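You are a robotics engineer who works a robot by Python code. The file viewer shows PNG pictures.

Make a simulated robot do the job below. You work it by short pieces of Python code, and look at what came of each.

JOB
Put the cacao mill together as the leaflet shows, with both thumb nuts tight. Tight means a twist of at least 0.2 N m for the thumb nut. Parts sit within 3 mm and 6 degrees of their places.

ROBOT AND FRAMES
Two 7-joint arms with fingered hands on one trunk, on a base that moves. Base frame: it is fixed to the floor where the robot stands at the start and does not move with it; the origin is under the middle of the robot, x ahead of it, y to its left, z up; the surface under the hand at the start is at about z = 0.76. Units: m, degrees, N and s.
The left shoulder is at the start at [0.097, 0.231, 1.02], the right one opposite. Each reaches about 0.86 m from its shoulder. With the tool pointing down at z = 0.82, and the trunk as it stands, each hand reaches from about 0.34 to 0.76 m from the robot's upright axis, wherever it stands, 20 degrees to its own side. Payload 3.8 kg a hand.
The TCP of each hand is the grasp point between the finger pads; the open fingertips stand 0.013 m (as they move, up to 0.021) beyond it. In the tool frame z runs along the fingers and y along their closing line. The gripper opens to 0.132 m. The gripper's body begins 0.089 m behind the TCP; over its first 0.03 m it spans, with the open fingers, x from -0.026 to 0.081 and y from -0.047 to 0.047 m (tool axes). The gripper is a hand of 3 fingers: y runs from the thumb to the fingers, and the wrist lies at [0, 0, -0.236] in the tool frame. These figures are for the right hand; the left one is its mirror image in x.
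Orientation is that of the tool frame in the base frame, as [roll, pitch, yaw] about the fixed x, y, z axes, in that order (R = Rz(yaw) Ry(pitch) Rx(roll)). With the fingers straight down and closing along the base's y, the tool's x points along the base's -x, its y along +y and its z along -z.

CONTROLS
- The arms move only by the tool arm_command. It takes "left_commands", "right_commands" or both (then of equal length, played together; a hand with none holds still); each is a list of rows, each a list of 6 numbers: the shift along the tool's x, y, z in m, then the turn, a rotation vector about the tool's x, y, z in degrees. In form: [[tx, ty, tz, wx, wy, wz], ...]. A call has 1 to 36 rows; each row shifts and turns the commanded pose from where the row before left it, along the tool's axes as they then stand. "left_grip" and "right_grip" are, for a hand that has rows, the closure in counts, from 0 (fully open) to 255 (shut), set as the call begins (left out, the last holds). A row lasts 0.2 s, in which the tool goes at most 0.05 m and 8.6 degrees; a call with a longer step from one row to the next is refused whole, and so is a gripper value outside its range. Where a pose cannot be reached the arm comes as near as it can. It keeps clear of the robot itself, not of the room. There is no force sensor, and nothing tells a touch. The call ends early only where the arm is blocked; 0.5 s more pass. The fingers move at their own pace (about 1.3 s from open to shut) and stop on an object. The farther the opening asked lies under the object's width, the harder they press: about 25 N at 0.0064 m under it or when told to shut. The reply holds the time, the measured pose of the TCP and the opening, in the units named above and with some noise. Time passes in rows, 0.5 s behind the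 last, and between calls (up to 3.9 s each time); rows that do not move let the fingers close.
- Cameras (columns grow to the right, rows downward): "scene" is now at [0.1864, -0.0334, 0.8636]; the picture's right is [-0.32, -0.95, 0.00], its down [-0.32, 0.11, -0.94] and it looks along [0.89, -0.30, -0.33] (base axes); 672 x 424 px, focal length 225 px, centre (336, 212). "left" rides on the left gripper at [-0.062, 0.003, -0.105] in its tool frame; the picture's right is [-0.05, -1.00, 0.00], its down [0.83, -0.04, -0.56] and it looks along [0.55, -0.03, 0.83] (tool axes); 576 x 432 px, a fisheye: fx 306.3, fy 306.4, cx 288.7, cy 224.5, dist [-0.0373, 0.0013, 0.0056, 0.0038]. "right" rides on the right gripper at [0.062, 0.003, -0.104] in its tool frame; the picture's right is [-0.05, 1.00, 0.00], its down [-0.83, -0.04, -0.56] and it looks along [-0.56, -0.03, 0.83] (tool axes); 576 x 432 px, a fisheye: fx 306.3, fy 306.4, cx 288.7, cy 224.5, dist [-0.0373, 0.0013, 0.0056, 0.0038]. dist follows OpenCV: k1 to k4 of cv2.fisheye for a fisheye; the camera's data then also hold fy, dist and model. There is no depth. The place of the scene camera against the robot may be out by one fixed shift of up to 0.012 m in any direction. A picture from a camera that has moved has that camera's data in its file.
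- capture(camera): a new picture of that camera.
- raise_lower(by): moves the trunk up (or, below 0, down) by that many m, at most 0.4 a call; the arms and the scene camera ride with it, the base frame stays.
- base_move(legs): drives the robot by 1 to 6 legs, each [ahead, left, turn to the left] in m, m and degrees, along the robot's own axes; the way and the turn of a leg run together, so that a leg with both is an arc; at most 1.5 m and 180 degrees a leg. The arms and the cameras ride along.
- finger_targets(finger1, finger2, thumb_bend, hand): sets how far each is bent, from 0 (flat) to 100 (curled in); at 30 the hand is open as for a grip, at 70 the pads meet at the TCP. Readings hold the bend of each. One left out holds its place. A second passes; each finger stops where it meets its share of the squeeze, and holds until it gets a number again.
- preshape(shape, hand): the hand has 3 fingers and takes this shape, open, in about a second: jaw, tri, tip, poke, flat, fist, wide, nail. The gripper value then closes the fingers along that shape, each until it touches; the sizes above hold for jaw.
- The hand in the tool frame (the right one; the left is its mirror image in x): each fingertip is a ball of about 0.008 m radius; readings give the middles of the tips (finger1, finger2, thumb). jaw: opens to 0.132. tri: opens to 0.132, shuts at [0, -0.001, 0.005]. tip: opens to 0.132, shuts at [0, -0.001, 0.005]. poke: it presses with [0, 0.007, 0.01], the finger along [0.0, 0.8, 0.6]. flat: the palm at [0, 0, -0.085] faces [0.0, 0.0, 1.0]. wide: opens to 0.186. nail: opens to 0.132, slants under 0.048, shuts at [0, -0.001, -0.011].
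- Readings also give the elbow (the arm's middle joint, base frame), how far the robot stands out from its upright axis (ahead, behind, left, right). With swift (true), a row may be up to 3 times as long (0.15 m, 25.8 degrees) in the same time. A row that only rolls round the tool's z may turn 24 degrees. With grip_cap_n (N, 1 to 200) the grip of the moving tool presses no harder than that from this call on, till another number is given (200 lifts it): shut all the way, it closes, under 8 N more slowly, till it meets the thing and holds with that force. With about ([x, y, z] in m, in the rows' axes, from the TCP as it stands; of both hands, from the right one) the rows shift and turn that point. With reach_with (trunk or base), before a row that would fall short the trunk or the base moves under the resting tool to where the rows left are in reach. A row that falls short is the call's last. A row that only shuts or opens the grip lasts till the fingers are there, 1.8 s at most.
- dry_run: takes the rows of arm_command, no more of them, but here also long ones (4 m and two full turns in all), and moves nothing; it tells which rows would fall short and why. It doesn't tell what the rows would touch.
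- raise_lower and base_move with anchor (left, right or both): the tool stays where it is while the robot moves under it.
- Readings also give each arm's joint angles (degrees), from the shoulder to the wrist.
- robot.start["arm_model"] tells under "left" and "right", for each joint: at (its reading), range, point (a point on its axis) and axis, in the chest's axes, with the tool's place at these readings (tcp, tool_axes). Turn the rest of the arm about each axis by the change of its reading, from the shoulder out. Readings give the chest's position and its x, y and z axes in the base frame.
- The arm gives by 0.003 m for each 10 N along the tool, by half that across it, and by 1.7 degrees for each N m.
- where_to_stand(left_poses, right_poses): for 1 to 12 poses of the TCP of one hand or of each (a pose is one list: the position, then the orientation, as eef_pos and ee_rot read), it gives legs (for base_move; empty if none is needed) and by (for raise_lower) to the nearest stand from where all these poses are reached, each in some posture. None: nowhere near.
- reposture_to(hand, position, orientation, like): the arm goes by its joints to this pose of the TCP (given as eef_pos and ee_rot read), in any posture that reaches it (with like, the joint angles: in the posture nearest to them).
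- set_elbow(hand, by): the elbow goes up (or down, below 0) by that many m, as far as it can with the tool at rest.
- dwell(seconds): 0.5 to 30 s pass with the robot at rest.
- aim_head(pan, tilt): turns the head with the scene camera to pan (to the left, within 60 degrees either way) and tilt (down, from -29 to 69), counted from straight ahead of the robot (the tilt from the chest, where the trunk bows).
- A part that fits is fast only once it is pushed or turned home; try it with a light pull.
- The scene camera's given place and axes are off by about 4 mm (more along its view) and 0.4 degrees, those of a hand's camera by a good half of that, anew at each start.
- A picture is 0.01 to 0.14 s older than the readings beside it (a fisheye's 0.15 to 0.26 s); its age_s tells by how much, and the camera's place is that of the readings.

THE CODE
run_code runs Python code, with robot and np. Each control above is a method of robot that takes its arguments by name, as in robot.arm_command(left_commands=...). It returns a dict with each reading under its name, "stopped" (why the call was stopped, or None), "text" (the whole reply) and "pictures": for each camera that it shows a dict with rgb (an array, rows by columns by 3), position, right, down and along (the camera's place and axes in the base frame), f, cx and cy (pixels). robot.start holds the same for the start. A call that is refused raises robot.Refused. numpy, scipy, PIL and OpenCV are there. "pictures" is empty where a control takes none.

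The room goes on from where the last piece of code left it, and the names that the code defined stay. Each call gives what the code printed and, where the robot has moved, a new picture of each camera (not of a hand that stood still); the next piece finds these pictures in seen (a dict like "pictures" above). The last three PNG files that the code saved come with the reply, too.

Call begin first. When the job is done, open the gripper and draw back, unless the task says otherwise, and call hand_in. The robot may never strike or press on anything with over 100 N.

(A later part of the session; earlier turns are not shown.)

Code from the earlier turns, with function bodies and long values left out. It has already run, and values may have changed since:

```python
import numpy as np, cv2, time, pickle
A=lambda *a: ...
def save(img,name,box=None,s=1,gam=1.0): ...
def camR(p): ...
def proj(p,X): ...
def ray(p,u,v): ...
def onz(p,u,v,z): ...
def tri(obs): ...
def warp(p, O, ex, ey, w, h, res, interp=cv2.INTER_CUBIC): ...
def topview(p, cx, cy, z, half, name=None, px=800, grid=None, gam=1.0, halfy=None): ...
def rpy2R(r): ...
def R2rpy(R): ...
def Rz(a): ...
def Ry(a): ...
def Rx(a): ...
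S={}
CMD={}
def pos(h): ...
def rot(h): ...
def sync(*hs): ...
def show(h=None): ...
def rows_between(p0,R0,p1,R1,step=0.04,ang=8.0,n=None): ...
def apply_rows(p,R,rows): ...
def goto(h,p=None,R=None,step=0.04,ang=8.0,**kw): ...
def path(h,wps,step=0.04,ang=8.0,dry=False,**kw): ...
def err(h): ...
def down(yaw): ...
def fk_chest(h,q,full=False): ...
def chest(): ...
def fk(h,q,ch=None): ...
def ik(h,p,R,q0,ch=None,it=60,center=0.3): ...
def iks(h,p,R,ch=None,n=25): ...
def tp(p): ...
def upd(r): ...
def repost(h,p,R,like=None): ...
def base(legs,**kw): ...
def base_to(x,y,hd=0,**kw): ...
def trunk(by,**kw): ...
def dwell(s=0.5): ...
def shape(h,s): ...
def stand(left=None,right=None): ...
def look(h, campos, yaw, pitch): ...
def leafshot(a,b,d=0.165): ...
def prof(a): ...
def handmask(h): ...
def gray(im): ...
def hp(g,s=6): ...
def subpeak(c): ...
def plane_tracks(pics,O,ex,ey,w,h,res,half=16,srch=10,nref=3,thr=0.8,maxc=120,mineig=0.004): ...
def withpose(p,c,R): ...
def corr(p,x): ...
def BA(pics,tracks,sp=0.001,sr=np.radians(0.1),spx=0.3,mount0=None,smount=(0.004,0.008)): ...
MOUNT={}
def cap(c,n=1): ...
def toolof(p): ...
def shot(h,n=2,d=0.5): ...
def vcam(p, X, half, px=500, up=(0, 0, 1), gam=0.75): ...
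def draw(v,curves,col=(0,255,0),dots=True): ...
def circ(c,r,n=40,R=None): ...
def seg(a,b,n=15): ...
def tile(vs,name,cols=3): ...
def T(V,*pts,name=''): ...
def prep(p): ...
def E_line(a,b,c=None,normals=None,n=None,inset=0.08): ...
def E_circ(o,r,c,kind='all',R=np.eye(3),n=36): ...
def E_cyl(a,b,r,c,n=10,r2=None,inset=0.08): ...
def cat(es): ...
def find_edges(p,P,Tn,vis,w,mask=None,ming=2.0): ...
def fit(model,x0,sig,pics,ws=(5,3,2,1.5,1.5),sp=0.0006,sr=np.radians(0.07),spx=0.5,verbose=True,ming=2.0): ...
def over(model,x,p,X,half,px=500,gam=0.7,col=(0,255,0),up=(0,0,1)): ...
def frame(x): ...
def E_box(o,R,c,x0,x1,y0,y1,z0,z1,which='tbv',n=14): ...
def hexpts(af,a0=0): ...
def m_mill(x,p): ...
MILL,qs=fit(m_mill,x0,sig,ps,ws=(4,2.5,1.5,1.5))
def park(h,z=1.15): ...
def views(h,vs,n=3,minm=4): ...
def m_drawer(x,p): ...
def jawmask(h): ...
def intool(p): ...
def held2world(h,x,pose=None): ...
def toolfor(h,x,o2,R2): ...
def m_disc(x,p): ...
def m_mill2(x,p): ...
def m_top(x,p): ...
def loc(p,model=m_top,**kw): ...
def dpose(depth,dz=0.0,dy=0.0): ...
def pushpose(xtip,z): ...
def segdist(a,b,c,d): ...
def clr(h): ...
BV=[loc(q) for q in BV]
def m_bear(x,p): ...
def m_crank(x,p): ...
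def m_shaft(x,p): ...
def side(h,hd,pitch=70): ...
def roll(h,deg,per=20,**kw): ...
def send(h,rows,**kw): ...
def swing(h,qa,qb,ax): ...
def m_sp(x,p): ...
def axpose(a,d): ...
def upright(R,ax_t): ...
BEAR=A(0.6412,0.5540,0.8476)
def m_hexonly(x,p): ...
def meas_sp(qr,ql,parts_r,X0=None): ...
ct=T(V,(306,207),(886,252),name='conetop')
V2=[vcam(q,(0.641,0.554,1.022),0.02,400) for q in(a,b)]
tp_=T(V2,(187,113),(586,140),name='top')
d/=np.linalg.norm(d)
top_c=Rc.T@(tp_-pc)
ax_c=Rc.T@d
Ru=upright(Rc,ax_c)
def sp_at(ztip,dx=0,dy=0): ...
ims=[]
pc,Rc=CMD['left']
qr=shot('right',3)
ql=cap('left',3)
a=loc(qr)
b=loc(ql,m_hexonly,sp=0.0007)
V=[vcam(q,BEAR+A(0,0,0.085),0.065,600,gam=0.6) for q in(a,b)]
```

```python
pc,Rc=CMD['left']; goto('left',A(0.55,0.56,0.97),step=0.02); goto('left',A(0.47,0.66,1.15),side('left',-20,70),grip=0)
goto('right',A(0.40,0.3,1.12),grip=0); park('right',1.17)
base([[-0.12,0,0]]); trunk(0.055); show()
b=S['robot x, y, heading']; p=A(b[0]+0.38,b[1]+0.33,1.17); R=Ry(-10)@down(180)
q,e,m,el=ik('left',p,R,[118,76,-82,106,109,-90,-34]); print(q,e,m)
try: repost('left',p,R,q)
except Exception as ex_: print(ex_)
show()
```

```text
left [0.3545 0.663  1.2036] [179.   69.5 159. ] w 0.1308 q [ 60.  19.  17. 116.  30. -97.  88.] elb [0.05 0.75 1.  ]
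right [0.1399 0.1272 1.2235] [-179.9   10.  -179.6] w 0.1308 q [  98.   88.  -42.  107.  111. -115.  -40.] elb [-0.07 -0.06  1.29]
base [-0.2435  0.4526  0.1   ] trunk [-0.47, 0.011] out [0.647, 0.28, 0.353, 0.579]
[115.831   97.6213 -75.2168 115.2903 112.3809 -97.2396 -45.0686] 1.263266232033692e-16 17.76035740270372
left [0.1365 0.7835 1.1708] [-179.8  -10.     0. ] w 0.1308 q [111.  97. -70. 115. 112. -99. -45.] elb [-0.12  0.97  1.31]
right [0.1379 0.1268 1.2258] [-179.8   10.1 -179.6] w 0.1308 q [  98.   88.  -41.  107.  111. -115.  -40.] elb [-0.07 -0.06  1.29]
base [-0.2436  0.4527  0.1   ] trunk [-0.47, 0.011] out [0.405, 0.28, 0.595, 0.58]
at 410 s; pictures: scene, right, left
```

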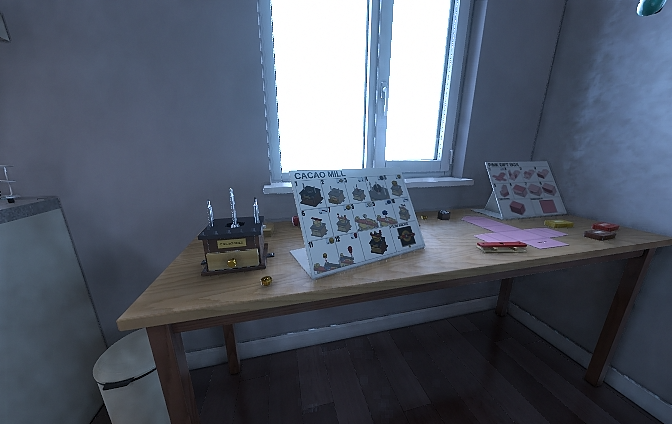

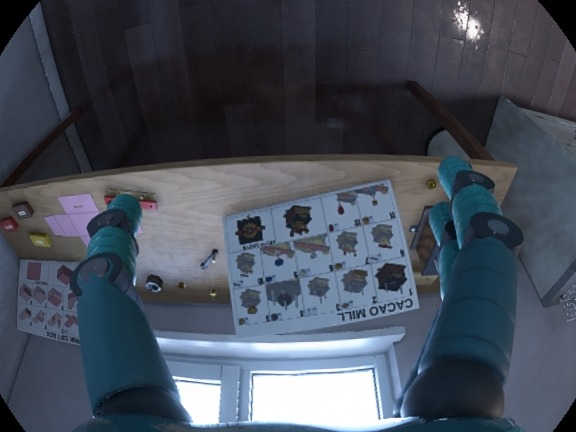

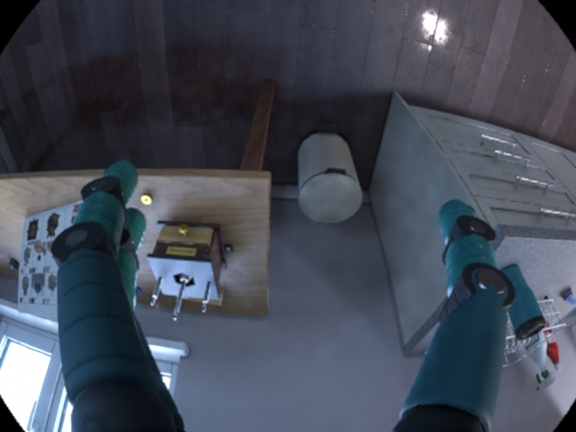

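```python
park('right',1.16); park('left',1.16)
base_to(0.0,-0.15,0); base_to(0.2,-0.15,0); trunk(-0.05,anchor='both'); show()
RV=views('right',[((0.68,-0.36,0.98),0,50),((0.76,-0.46,0.95),50,50),((0.77,-0.25,0.95),-55,50)]); print(clr('right'))
for q in RV: q['mask']=jawmask('right')
V=[vcam(q,(0.832,-0.36,0.78),0.04,500,gam=0.55) for q in RV]; tile(V,'a.png')
```

```text
left [0.5806 0.1825 1.1601] [179.7  -9.9   0. ] w 0.1308 q [ 124.  101.  -62.  115.  117. -108.  -42.] elb [0.36 0.37 1.25]
right [ 0.5771 -0.4754  1.1622] [-179.9   10.   179.6] w 0.1308 q [ 106.   97.  -38.  115.  116. -114.  -37.] elb [ 0.38 -0.67  1.23]
base [ 0.1977 -0.1495  0.    ] trunk [-0.418, 0.063] out [0.404, 0.28, 0.594, 0.591]
[np.float64(0.489), np.float64(0.291), np.float64(0.288)]
at 430 s; pictures: scene, right, left, a.png
```

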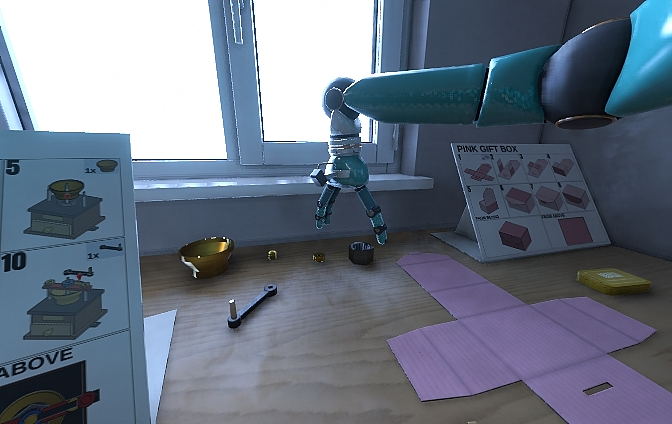

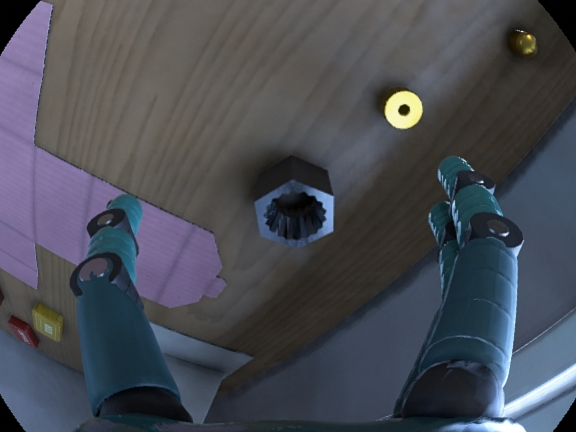

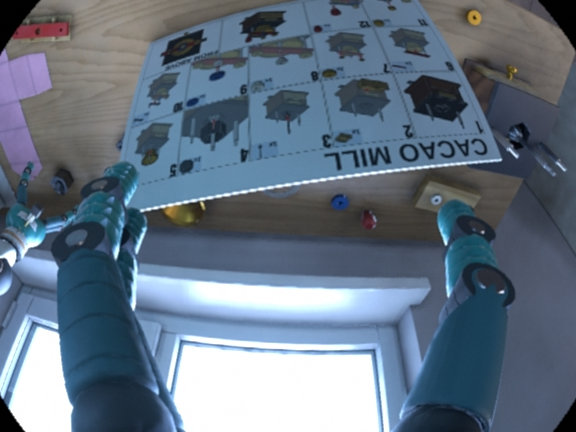

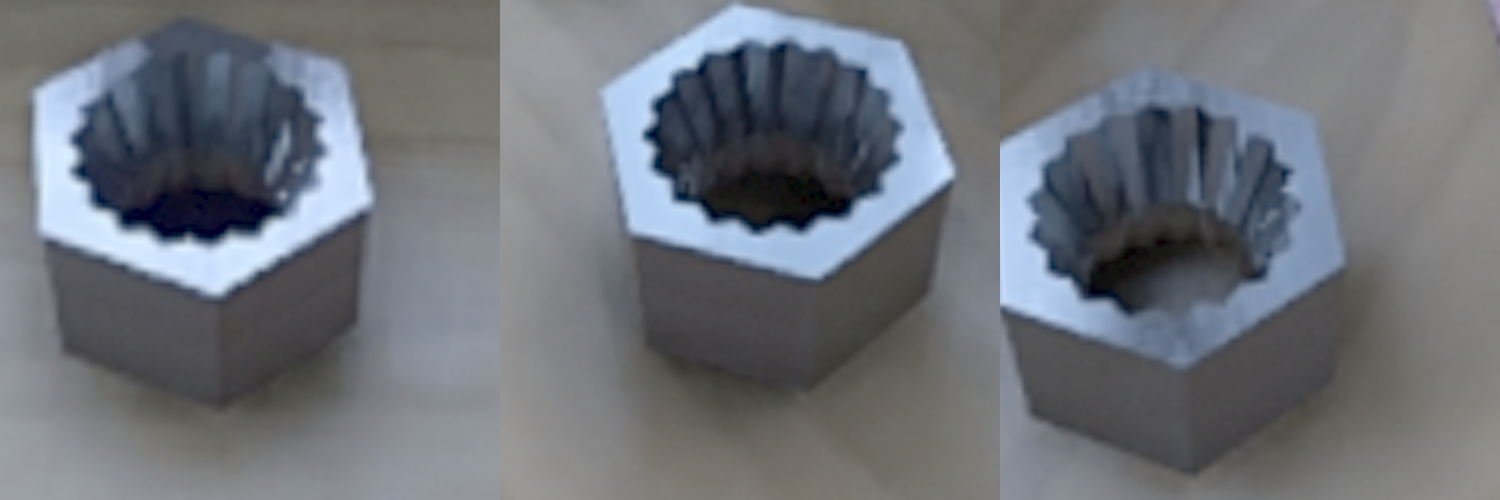

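```python
c=T(V,(199,148),(777,135),(1164,210),name='centre')
v=onz(V[0],219,297,c[2]); print(v,np.linalg.norm((v-c)[:2]),np.degrees(np.arctan2(*(v-c)[[1,0]])))
def m_burr(x,p):
    c=p['position']; o,R=frame(x); W=lambda *a:o+R@A(*a); ez=R[:,2]; H=hexpts(x['af']); es=[]
    for i in range(6):
        n=R@(H[i]+H[i+1]); n/=np.linalg.norm(n); n2=R@(H[i+1]+H[(i+2)%6]); n2/=np.linalg.norm(n2)
        es.append(E_line(W(*H[i]),W(*H[i+1]),c,[ez],8,0.15))
        if not p.get('toponly'):
            es.append(E_line(W(*H[i])-ez*x['h'],W(*H[i+1])-ez*x['h'],c,[n],4,0.2))
            es.append(E_line(W(*H[i+1]),W(*H[i+1])-ez*x['h'],c,[n,n2],5,0.2))
    return es
a0=np.degrees(np.arctan2(*(v-c)[[1,0]]))%60
BU,qs=fit(m_burr,dict(x=c[0],y=c[1],z=c[2],yaw=a0,af=0.047,h=0.028),dict(x=0.002,y=0.002,z=0.002,yaw=3,af=0.002,h=0.003),RV,ws=(4,3,2,1.5))
tile([over(m_burr,BU,q,c-A(0,0,0.01),0.04,400) for q in qs],'a.png')
```

```text
centre [ 0.8426 -0.3519  0.7929] [[0.2, -1.3], [-1.7, 1.8], [-1.2, -0.4]]
[ 0.8136 -0.3556  0.7929] 0.029283784239170444 -172.86005339168878
x=0.8423(0.0005) y=-0.3517(0.0004) z=0.7941(0.0007) yaw=6.9401(0.1912) af=0.0503(0.0002) h=0.0327(0.0003)
  views: ['71/0.15', '79/0.16', '71/0.11'] dpos mm [0.3 0.3 0.4]
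at 430 s; pictures: a.png
```

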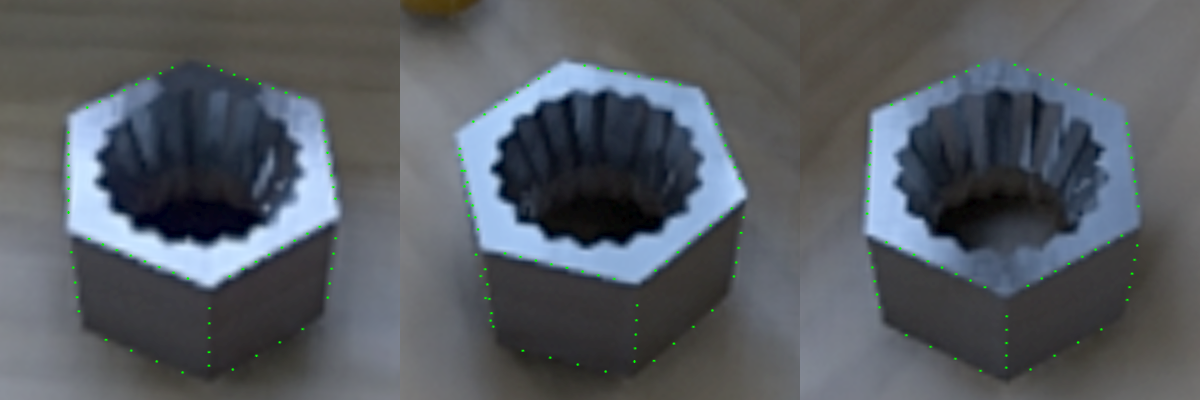

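```python
def lean(h,yaw,pitch): return Rz(yaw)@Ry(-pitch)@down(0 if h=='right' else 180)
Rg=lean('right',BU['yaw'],22); g=A(BU['x'],BU['y'],BU['z']-0.010)-Rg[:,2]*0.005
goto('right',g-Rg[:,2]*0.06+A(0,0,0.02),Rg,grip=100); goto('right',g+A(0,0,0.035),step=0.015)
q=shot('right'); q['mask']=jawmask('right'); x,_=fit(m_burr,BU,dict(x=0.005,y=0.005,yaw=3),[q],ws=(5,3,2),sp=0); print(err('right'))
if abs(x['x']-BU['x'])<0.003 and abs(x['y']-BU['y'])<0.003:
    g=g+A(x['x']-BU['x'],x['y']-BU['y'],0)*0.5-(toolof(q)[0]-CMD['right'][0])*0.5
    goto('right',g,step=0.008); q=shot('right'); q['mask']=jawmask('right')
    def tool_pic(p):
        t,M=MOUNT[p['cam']]; pc,Rc=p['cmd']; return withpose(p,pc+Rc@t,Rc@M)
    x,_=fit(m_burr,x,dict(x=0.005,y=0.005,yaw=3),[tool_pic(q)],ws=(5,3,2),sp=0); print('grip centre',g+Rg[:,2]*0.005,err('right'))
```

```text
x=0.8431(0.0001) y=-0.3520(0.0000) yaw=6.7876(0.2714)
  views: ['69/0.15'] dpos mm 
(array([ 1.0249, -0.9591, -0.5471]), array([-0.092 , -0.0112, -0.0776]))
x=0.8415(0.0001) y=-0.3501(0.0000) yaw=7.0351(0.2634)
  views: ['67/0.15'] dpos mm 
grip centre [ 0.8422 -0.3514  0.7844] (array([ 1.1673, -1.2851, -0.1147]), array([-0.092 , -0.0112, -0.0776]))
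at 436 s; pictures: scene, right
```

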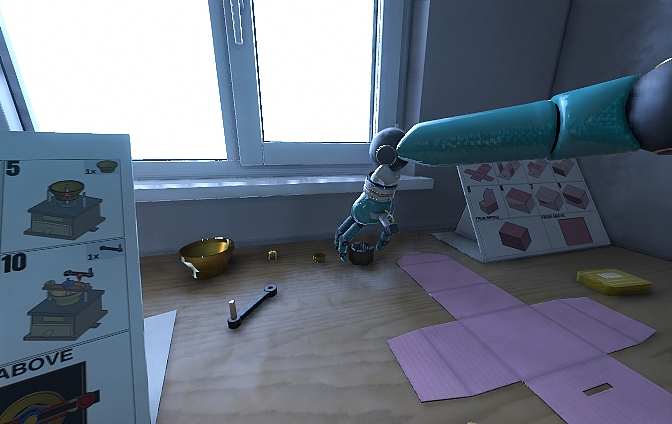

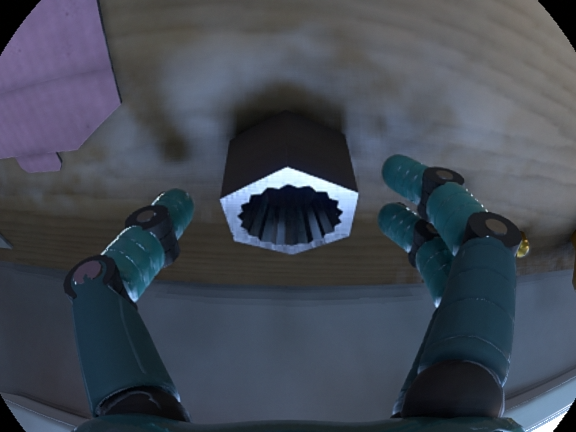

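```python
def pose2x(x,o,R):
    x=dict(x); r=R2rpy(R); x.update(x=o[0],y=o[1],z=o[2],rx=r[0],ry=r[1],yaw=r[2]); return x
def inhand(model,x,rel,q,sg=None,ws=(4,2.5,2),**kw):
    # rel=(t,R) of the part in the tool frame; refit from the hand's own picture
    pc,Rc=q['cmd']; x0=pose2x(x,pc+Rc@rel[0],Rc@rel[1]); qq=tool_pic(q)
    x1,_=fit(model,x0,sg or dict(x=0.002,y=0.002,z=0.002,yaw=2,rx=2,ry=2),[qq],ws=ws,sp=0,**kw)
    o,R=frame(x1); return (Rc.T@(o-pc),Rc.T@R),x1,qq
def relof(h,x):
    pc,Rc=CMD[h]; o,R=frame(x); return Rc.T@(o-pc),Rc.T@R
def tool_at(rel,o,R):
    Rt=R@rel[1].T; return np.array(o,float)-Rt@rel[0],Rt
g=g+A(-0.0006,0.001,0); goto('right',g)
send('right',[[0]*6]*5,grip=185,grip_cap_n=20); print(S['right_width'],S['right_fingertips'])
rel=relof('right',x)
goto('right',g+A(0,0,0.02),step=0.005); goto('right',g+A(-0.04,0,0.08),step=0.02)
q=shot('right'); q['mask']=jawmask('right')
rel,x1,qq=inhand(m_burr,BU,rel,q); print(rel[0],S['right_width'])
save(over(m_burr,x1,qq,pos('right'),0.045,500),'a.png')
```

```text
0.0447 [[0.012, 0.029, 0.0051], [-0.0118, 0.0301, 0.004], [0.0003, -0.0314, 0.0042]]
x=0.8015(0.0001) y=-0.3505(0.0000) z=0.8744(0.0001) yaw=6.7216(0.2004) rx=-0.4818(0.1654) ry=-0.2470(0.1176)
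  views: ['71/0.12'] dpos mm 
[-0.0037 -0.0001 -0.0043] 0.0444
at 441 s; pictures: scene, right, a.png
```

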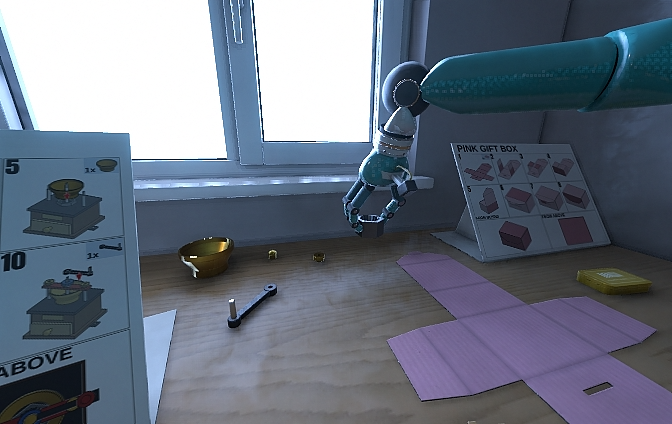

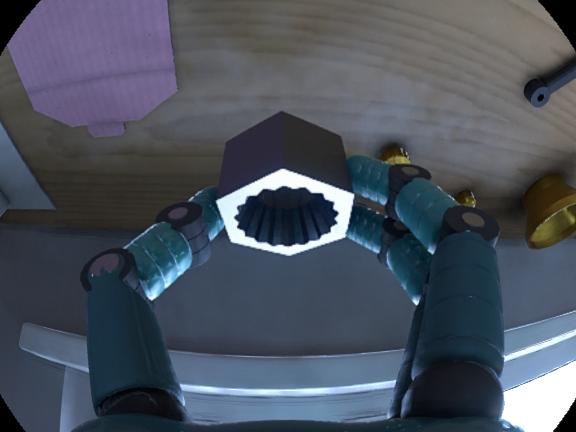

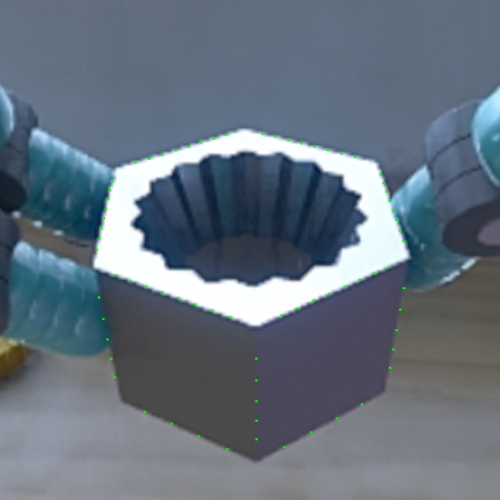

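```python
def carry_pose(h,z=1.13):
    b=S['robot x, y, heading']; return A(b[0],b[1],0)+Rz(b[2])@A(0.42,-0.27 if h=='right' else 0.27,z)
goto('right',carry_pose('right'),lean('right',20,22),step=0.03); trunk(0.05,anchor='both')
base_to(0.05,0.66,0); show()
oM,RM=frame(MILL); CEN=A(0.6412,0.5540,0)
Rb=Rz(MILL['yaw']+60)
p,R=tool_at(rel,CEN+A(0,0,1.04),Rb); print(ik('right',p,R,S['right_joint angles']))
pl_,Rl_=look('left',(0.52,0.73,0.99),-55,28); print(pl_,ik('left',pl_,Rl_,S['left_joint angles']))
```

```text
left [0.4328 0.9822 1.1596] [179.8 -10.   -0.1] w 0.1308 q [111.  98. -70. 116. 112. -97. -44.] elb [0.18 1.17 1.3 ]
right [0.4673 0.3786 1.1281] [-179.9   21.9 -160.1] w 0.0445 q [ 90.  94. -50. 124. 103. -84. -55.] elb [0.2  0.12 1.27]
base [0.0472 0.6514 0.1   ] trunk [-0.468, 0.014] out [0.445, 0.28, 0.597, 0.597]
(array([  94.9329,   50.7719,  -65.137 ,   78.4387,   97.3053,  -76.7514, -101.4587]), np.float64(2.537728792718661e-16), np.float64(38.24858719900064), array([0.3794, 0.2759, 1.2115]))
[0.5823 0.6463 0.9268] (array([ 86.6409,  44.2571, -71.7745,  96.2406,  76.8531, -59.8522, -72.9481]), np.float64(2.045743073328688e-16), np.float64(47.759357734354666), array([0.3876, 1.0063, 1.1533]))
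at 452 s; pictures: scene, right, left
```

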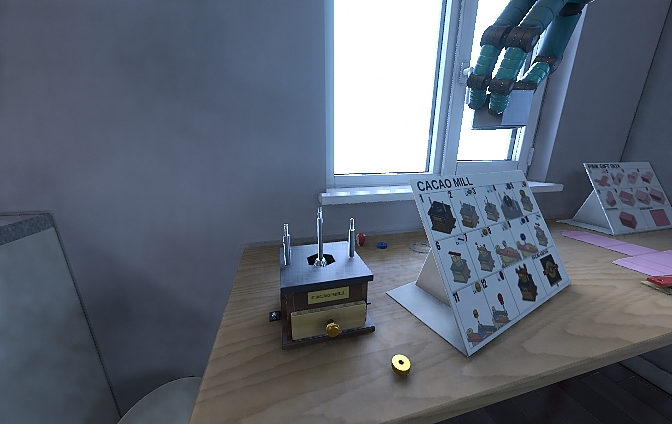

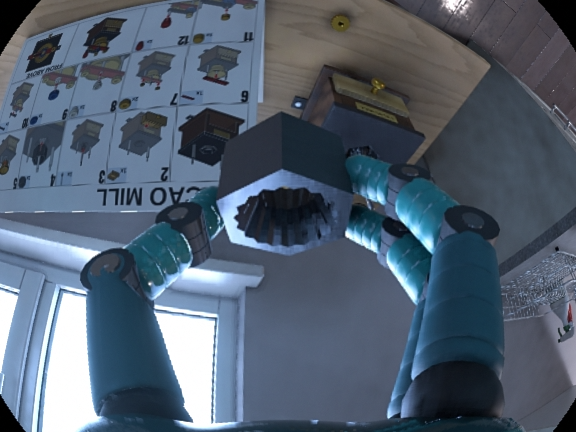

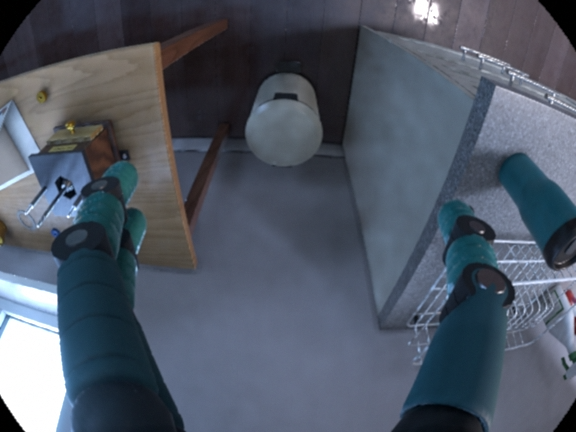

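```python
def eye(hd,dist,z,zt,cen=None,h='left'):
    cen=CEN if cen is None else cen
    c=A(cen[0]-dist*np.cos(np.radians(hd)),cen[1]-dist*np.sin(np.radians(hd)),z)
    return look(h,c,hd,np.degrees(np.arctan2(z-zt,dist)))
pl_,Rl_=eye(-72,0.24,1.0,0.91); path('left',[(pl_+A(-0.03,0.08,0.12),Rl_),(pl_,Rl_)])
p,R=tool_at(rel,CEN+A(0,0,1.035),Rb); path('right',[(A(p[0]-0.05,p[1]-0.02,1.12),R),(p,R)],step=0.025); print(clr('right'))
def both(n=3):
    qr=shot('right',n); ql=cap('left',n); qr['mask']=jawmask('right'); ql['mask']=jawmask('left'); return qr,ql
qr,ql=both(); rel,x1,qq=inhand(m_burr,BU,rel,qr); print(rel[0])
a=loc(ql)
V=[over(m_burr,x1,qr,CEN+A(0,0,0.99),0.06,600),over(m_burr,x1,a,CEN+A(0,0,0.96),0.11,600)]
for v in V: draw(v,[seg(BEAR,BEAR+A(0,0,0.17),18)],(255,0,0))
tile(V,'a.png')
```

```text
[np.float64(0.314), np.float64(0.232), np.float64(0.155)]
x=0.6428(0.0001) y=0.5539(0.0001) z=1.0346(0.0001) yaw=60.0689(0.1785) rx=1.1878(0.1682) ry=1.0334(0.1266)
  views: ['70/0.15'] dpos mm 
[-0.0041 -0.0015 -0.0037]
  views: ['167/0.25'] dpos mm [1.4]
at 459 s; pictures: scene, right, left, a.png
```

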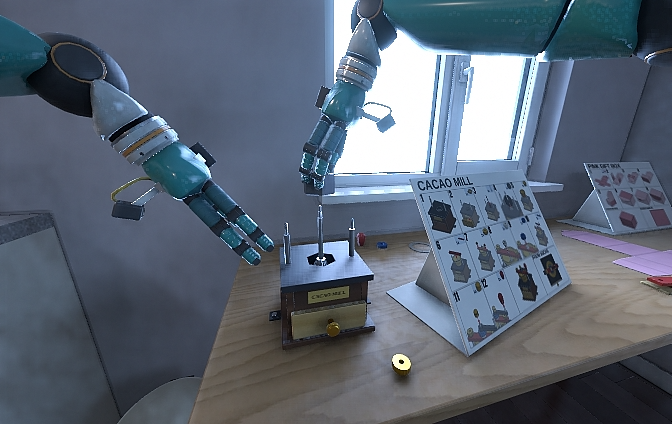

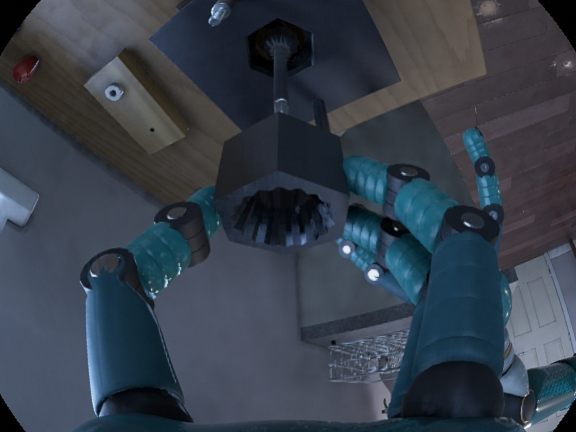

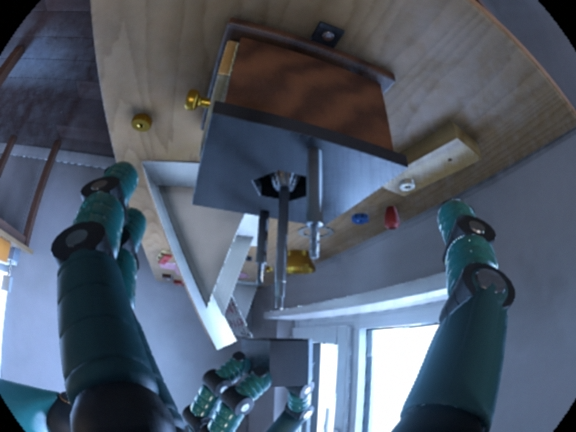

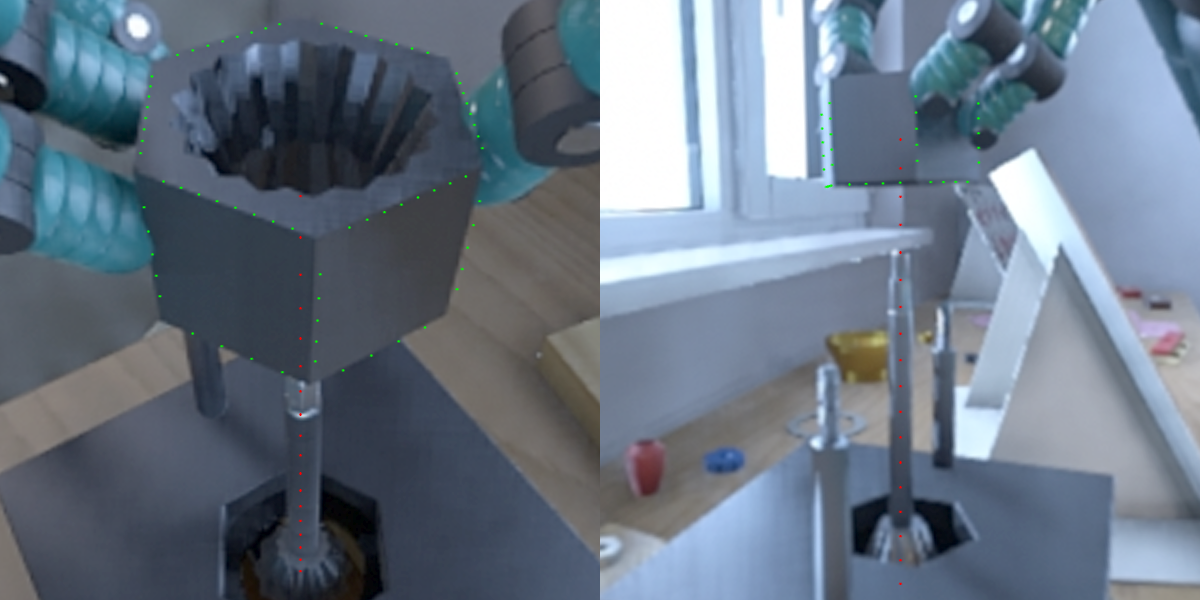

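```python
p,R=tool_at(rel,CEN+A(0,0,0.909),Rb); path('right',[tool_at(rel,CEN+A(0,0,1.02),Rb),(p,R)],step=0.012); print(clr('right'),err('right'))
def occl(q,polys):
    for P in polys:
        uv=proj(q,np.array(P)); cv2.fillConvexPoly(q['mask'],cv2.convexHull(uv.astype(np.int32)),0)
    q['mask']=cv2.erode(q['mask'],np.ones((5,5),np.uint8)); return q
def hand_hulls(h,w=None):
    # rough convex pieces of a hand at its present opening, in the table frame
    p,R=pos(h),rot(h); ft=np.array(S[h+'_fingertips']); out=[]; sph=np.array([[i,j,k] for i in(-1,1) for j in(-1,1) for k in(-1,1)])*0.8
    for t in ft:
        s=np.sign(t[1]) if abs(t[1])>0.003 else (1 if abs(t[0])>0.005 else -1); y=abs(t[1]); f=np.clip(y/0.074,0,1)
        pts=[A(t[0],s*y,t[2]),A(t[0],s*(y+0.016*(1-f)+0.001),-0.014),A(t[0],s*(0.041+0.027*f),-0.042),A(t[0],s*0.028,-0.09)]
        for a,b in zip(pts,pts[1:]): out.append(p+np.r_[a+0.011*sph,b+0.011*sph]@R.T)
    out.append(p+np.array([[i*0.027,j*0.047,k] for i in(-1,1) for j in(-1,1) for k in(-0.085,-0.16)])@R.T)
    s=1 if h=='right' else -1
    out.append(p+np.array([[s*i,j*0.014,k] for i in(0.045,0.083) for j in(-1,1) for k in(-0.088,-0.14)])@R.T)
    return out
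def masked(q,extra=()):
    q['mask']=jawmask(q['cam']); own=hand_hulls(q['cam'])[:9]; oth=hand_hulls('left' if q['cam']=='right' else 'right')
    c=q['position']; d=q['along']
    return occl(q,[P for P in own+oth+list(extra) if np.all((P-c)@d>0.005)])
def cylhull(o,r,h,R=np.eye(3)): return np.r_[circ(o,r,12,R),circ(np.array(o)-R[:,2]*h,r,12,R)]
def align(model,x,rel,part_hull,sg,mill=m_top,own=True):
    qr,ql=both(); rel2,x1,qq=inhand(model,x,rel,qr,verbose=False); o,R=frame(x1); hl=[part_hull(o,R)]
    a=loc(masked(dict(ql),hl),mill,verbose=False); b=loc(masked(dict(qr),hl),mill,verbose=False)
    a['mask']=masked(dict(a))['mask']; b['mask']=jawmask('right')
    pt,Rt=toolof(b); x0=pose2x(x,pt+Rt@rel2[0],Rt@rel2[1])
    print('own cam: ',np.round((frame(x0)[0]-CEN)*1000,2),np.round([x0['rx'],x0['ry'],x0['yaw']],2))
    x2,_=fit(model,x0,sg,[a,b],ws=(3,2,1.5),sp=0.0003,sr=0.0003,verbose=False)
    print('both cams:',np.round((frame(x2)[0]-CEN)*1000,2),np.round([x2['rx'],x2['ry'],x2['yaw']],2))
    return x2,a,b,rel2
sg6=dict(x=0.002,y=0.002,z=0.002,yaw=2,rx=2,ry=2)
x2,a,b,rel=align(m_burr,BU,rel,lambda o,R:cylhull(o,0.03,0.033,R),sg6)
V=[]
for q in(b,a):
    v=over(m_burr,x2,q,CEN+A(0,0,0.885),0.05,700,gam=0.6); P,Tn,vis=cat(m_top(MILL,q)); V.append(draw(v,[P[vis]],(255,0,0)))
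tile(V,'a.png')
```

```text
[np.float64(0.295), np.float64(0.132), np.float64(0.113)] (array([-0.9856,  0.4525,  0.9972]), array([0.1628, 0.0703, 0.2371]))
own cam:  [ -0.59  -0.41 909.64] [ 0.26 -0.   59.56]
both cams: [ -1.09  -0.52 909.43] [ 0.39  0.07 59.72]
at 463 s; pictures: scene, right, a.png
```

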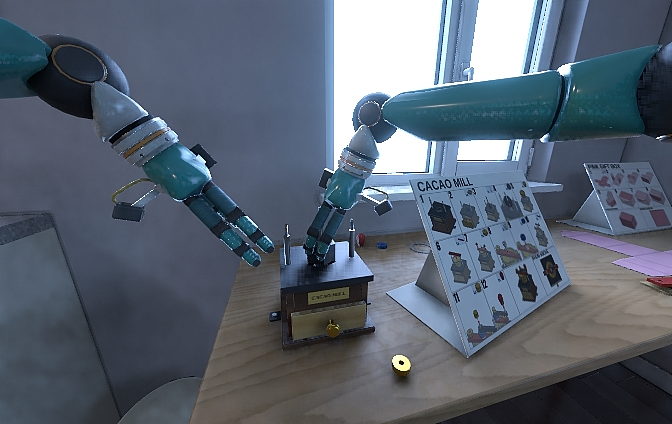

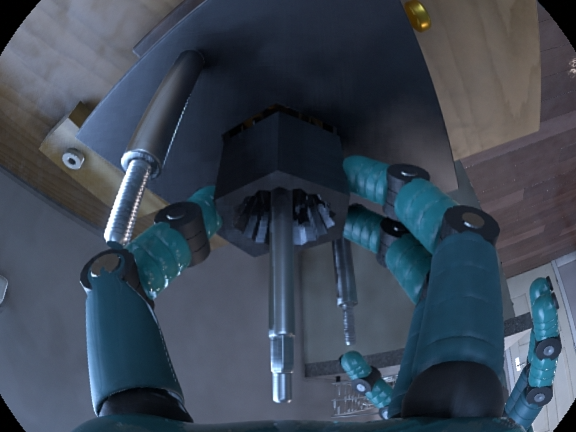

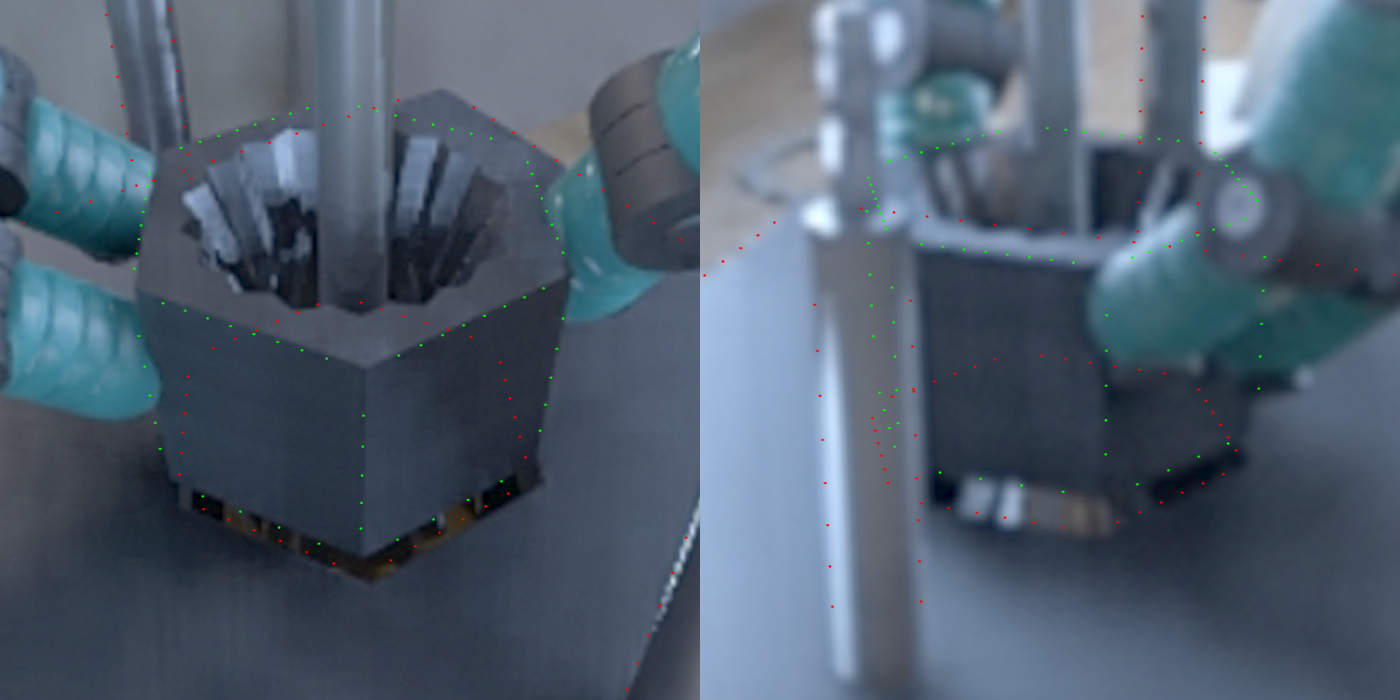

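```python
pc,Rc=CMD['right']; p0=pc+A(0.0012,0.0003,0)
goto('right',p0); ims=[]
for dz in(0.005,0.009,0.013):
    goto('right',p0-A(0,0,dz),step=0.002); qr=shot('right',2); ql=cap('left',2); print(dz,err('right'),S['right_width'])
    ims+=[vcam(a|{'rgb':ql['rgb']},CEN+A(0,0,0.885),0.045,450,gam=0.6),vcam(tool_pic(qr),pos('right')*0+p0-A(0,0,dz+0.012),0.045,450,gam=0.6)]
tile(ims[::2]+ims[1::2],'a.png')
```

```text
0.005 (array([0.494 , 0.4167, 0.7972]), array([0.2098, 0.1496, 0.2759])) 0.0446
0.009 (array([-0.8053,  0.4603,  2.6972]), array([ 0.1157, -0.009 ,  0.0983])) 0.0445
0.013 (array([-0.9446, -0.0199,  1.9972]), array([0.257 , 0.2286, 0.2147])) 0.0445
at 467 s; pictures: scene, right, a.png
```

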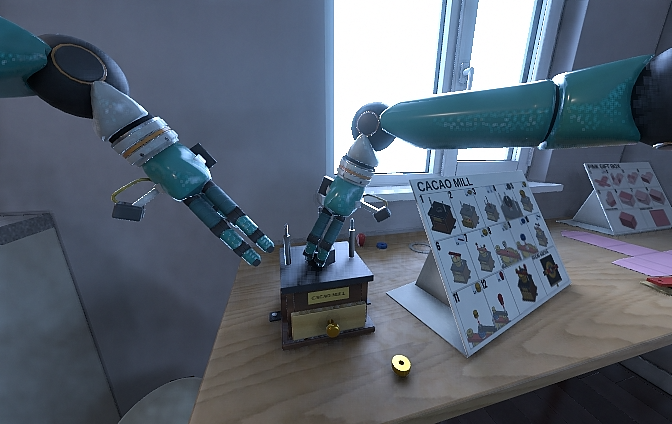

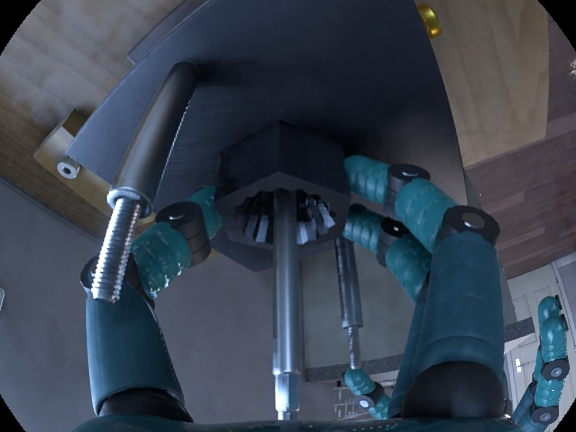

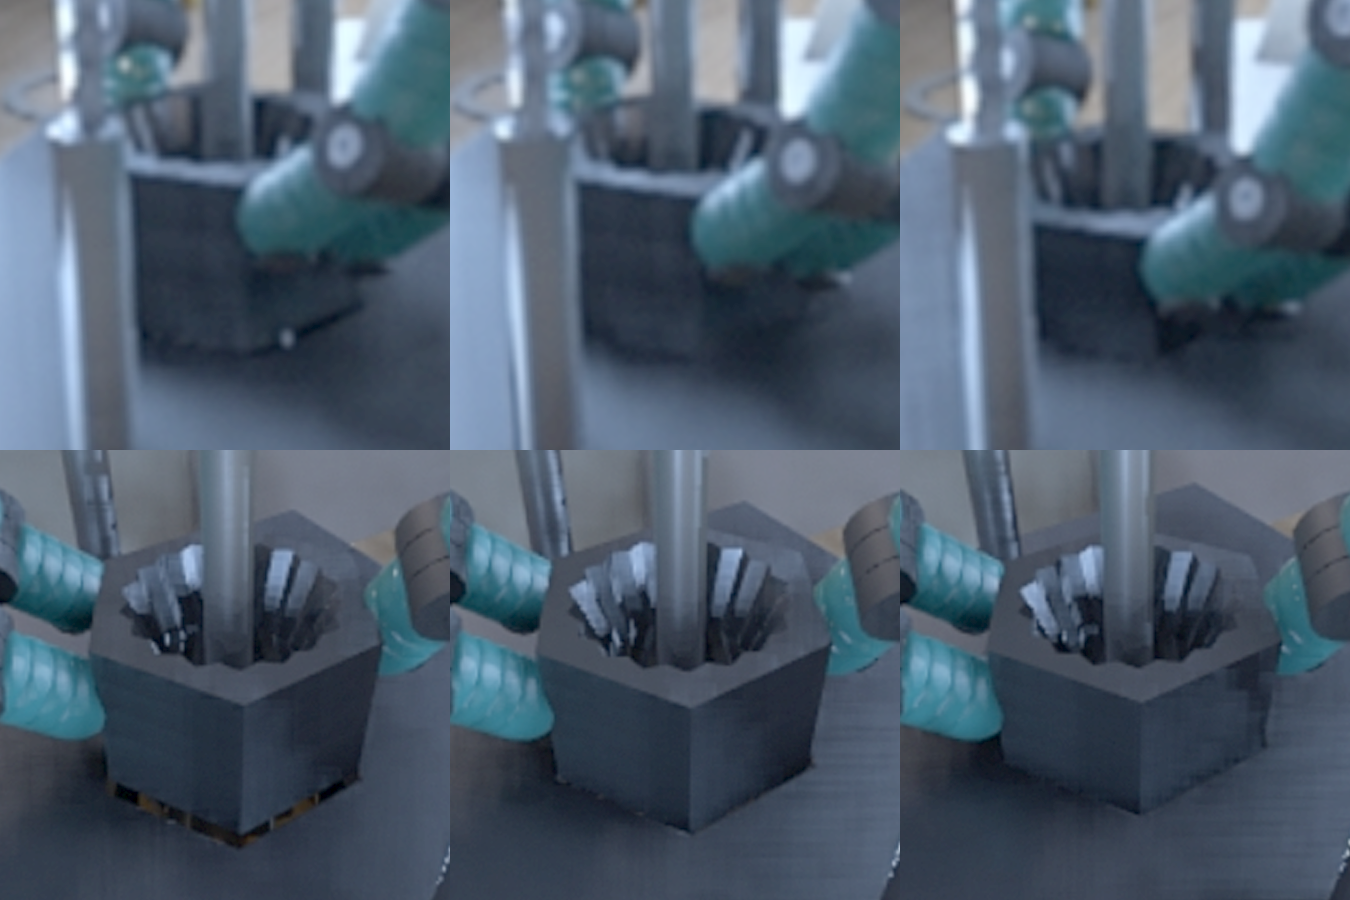

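```python
goto('right',p0-A(0,0,0.015),step=0.002); print(err('right'))
send('right',[[0]*6]*2,grip=185,grip_cap_n=4); send('right',[[0]*6]*3,grip=135)
goto('right',p0+A(0,0,0.035),step=0.01)
qr,ql=both()
hl=[cylhull(CEN+A(0,0,0.895),0.03,0.024)]
MILLP=dict(MILL)
def locm(q,hl=(),model=m_top,**kw):
    q=dict(q); q['nohex']=True; a=loc(masked(q,hl),model,verbose=False,**kw); return masked(a)
a=locm(ql,hl); b=locm(qr,hl); a['toponly']=b['toponly']=True
x2,_=fit(m_burr,dict(BU,x=CEN[0],y=CEN[1],z=0.892,yaw=59.4,rx=0,ry=0),sg6,[a,b],ws=(4,3,2,1.5),sp=0.0003,sr=0.0003)
tile([over(m_burr,x2,q,CEN+A(0,0,0.885),0.045,500,gam=0.55) for q in(a,b)],'a.png')
```

```text
(array([ 0.0866, -0.4855,  2.1972]), array([0.3429, 0.1774, 0.215 ]))
x=0.6428(0.0003) y=0.5553(0.0003) z=0.8917(0.0003) yaw=58.9898(0.7118) rx=-3.4358(0.5055) ry=1.9012(0.3826)
  views: ['33/0.57', '26/0.25'] dpos mm [0.  0.1]
at 472 s; pictures: scene, right, a.png
```

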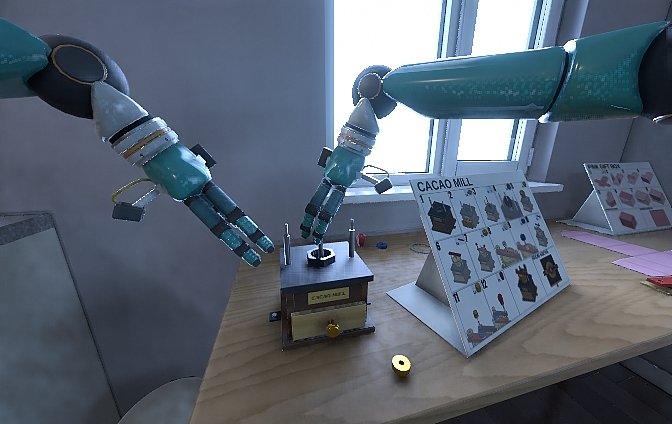

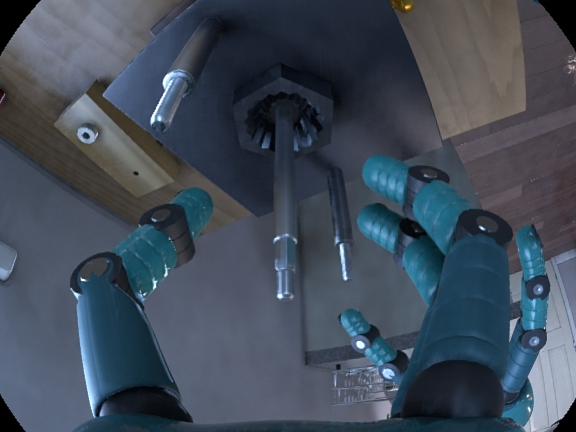

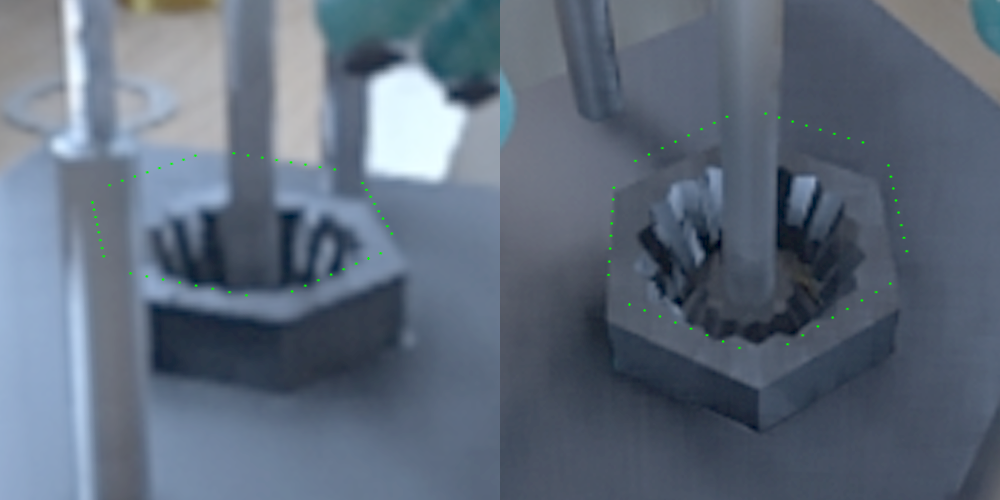

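```python
a['toponly']=b['toponly']=False
x2,_=fit(m_burr,dict(BU,x=CEN[0],y=CEN[1],z=0.8837,yaw=59.4,rx=0,ry=0,h=0.012),dict(sg6,h=0.002),[a,b],ws=(3,2,1.5),sp=0.0003,sr=0.0003,ming=1)
tile([over(m_burr,x2,q,CEN+A(0,0,0.88),0.04,400,gam=0.55) for q in(a,b)],'a.png')
# depth of the seat's floor from the earlier views
V=[vcam(q,(0.641,0.554,0.86),0.035,500,gam=0.45) for q in BV]
def m_fl(x,p): return [E_circ(A(x['x'],x['y'],x['z']),x['r'],p['position'],'near')]
for z0 in(0.852,0.858): fit(m_fl,dict(x=0.6412,y=0.554,z=z0,r=0.0205),dict(z=0.005,r=0.001),BV,ws=(3,2,1.5),sp=0,ming=1)
```

```text
x=0.6413(0.0002) y=0.5542(0.0003) z=0.8857(0.0003) yaw=58.7905(0.2004) h=0.0145(0.0002) rx=-0.4209(0.2651) ry=0.2671(0.2212)
  views: ['69/0.25', '71/0.14'] dpos mm [0.2 0.2]
z=0.8534(0.0021) r=0.0210(0.0002)
  views: ['11/0.38', '10/0.56', '11/0.30'] dpos mm 
z=0.8549(0.0020) r=0.0212(0.0002)
  views: ['12/0.33', '10/0.47', '11/0.36'] dpos mm
at 472 s; pictures: a.png
```

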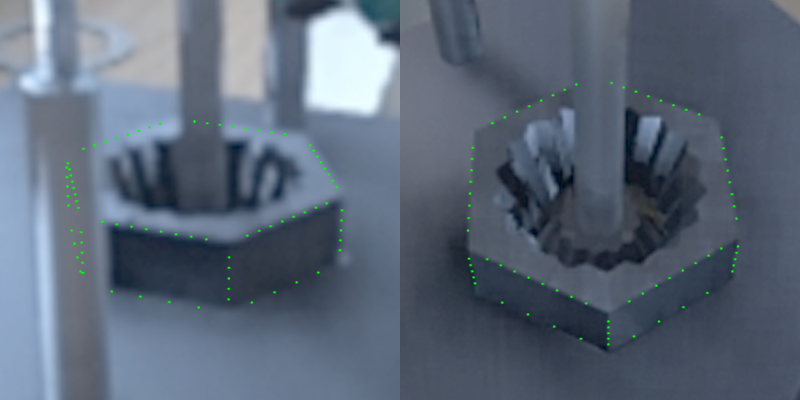

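```python
goto('right',CEN+A(0,0,0.94),down(59.4),grip=195,grip_cap_n=20,step=0.02)
goto('right',CEN+A(0,0,0.902),step=0.008); print(err('right'),S['right_fingertips'])
goto('right',CEN+A(0,0,0.8955),step=0.002); print(err('right'),S['right_fingertips']); ql=shot('left',2)
v1=vcam(a|{'rgb':ql['rgb']},CEN+A(0,0,0.93),0.08,500,gam=0.6)
goto('right',CEN+A(0,0,1.03),step=0.02); ql=shot('left',2)
tile([v1,over(m_burr,x2,a|{'rgb':ql['rgb']},CEN+A(0,0,0.88),0.04,500,gam=0.55)],'a.png')
def leave():
    pc,Rc=CMD['left']; goto('left',pc+A(-0.06,0.08,0.05)); goto('left',A(pc[0]-0.08,pc[1]+0.14,1.15))
    pc,Rc=CMD['right']; goto('right',A(pc[0],pc[1],max(pc[2],1.14)),step=0.03); park('right',1.16); park('left',1.16)
leave(); base_to(0.2,0.15,0); show()
```

```text
(array([-0.2107,  0.4678,  1.1   ]), array([0.0508, 0.0861, 0.1   ])) [[0.0119, 0.0234, 0.0047], [-0.0112, 0.0239, 0.0059], [0.0004, -0.0239, 0.0036]]
(array([1.5791, 0.8234, 5.2   ]), array([0.2386, 0.2075, 0.1003])) [[0.0119, 0.0234, 0.0047], [-0.0119, 0.0229, 0.005], [0.0004, -0.0239, 0.0036]]
left [0.5741 0.4696 1.1585] [180.  -10.   -0.1] w 0.1308 q [107.  99. -65. 118. 112. -98. -43.] elb [0.33 0.66 1.3 ]
right [ 0.5775 -0.1929  1.1617] [-179.9   10.1 -179.9] w 0.0303 q [ 103.   98.  -60.  117.  112. -100.  -43.] elb [ 0.33 -0.39  1.3 ]
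base [0.1973 0.1375 0.1   ] trunk [-0.468, 0.013] out [0.401, 0.28, 0.6, 0.598]
at 492 s; pictures: scene, right, left, a.png
```

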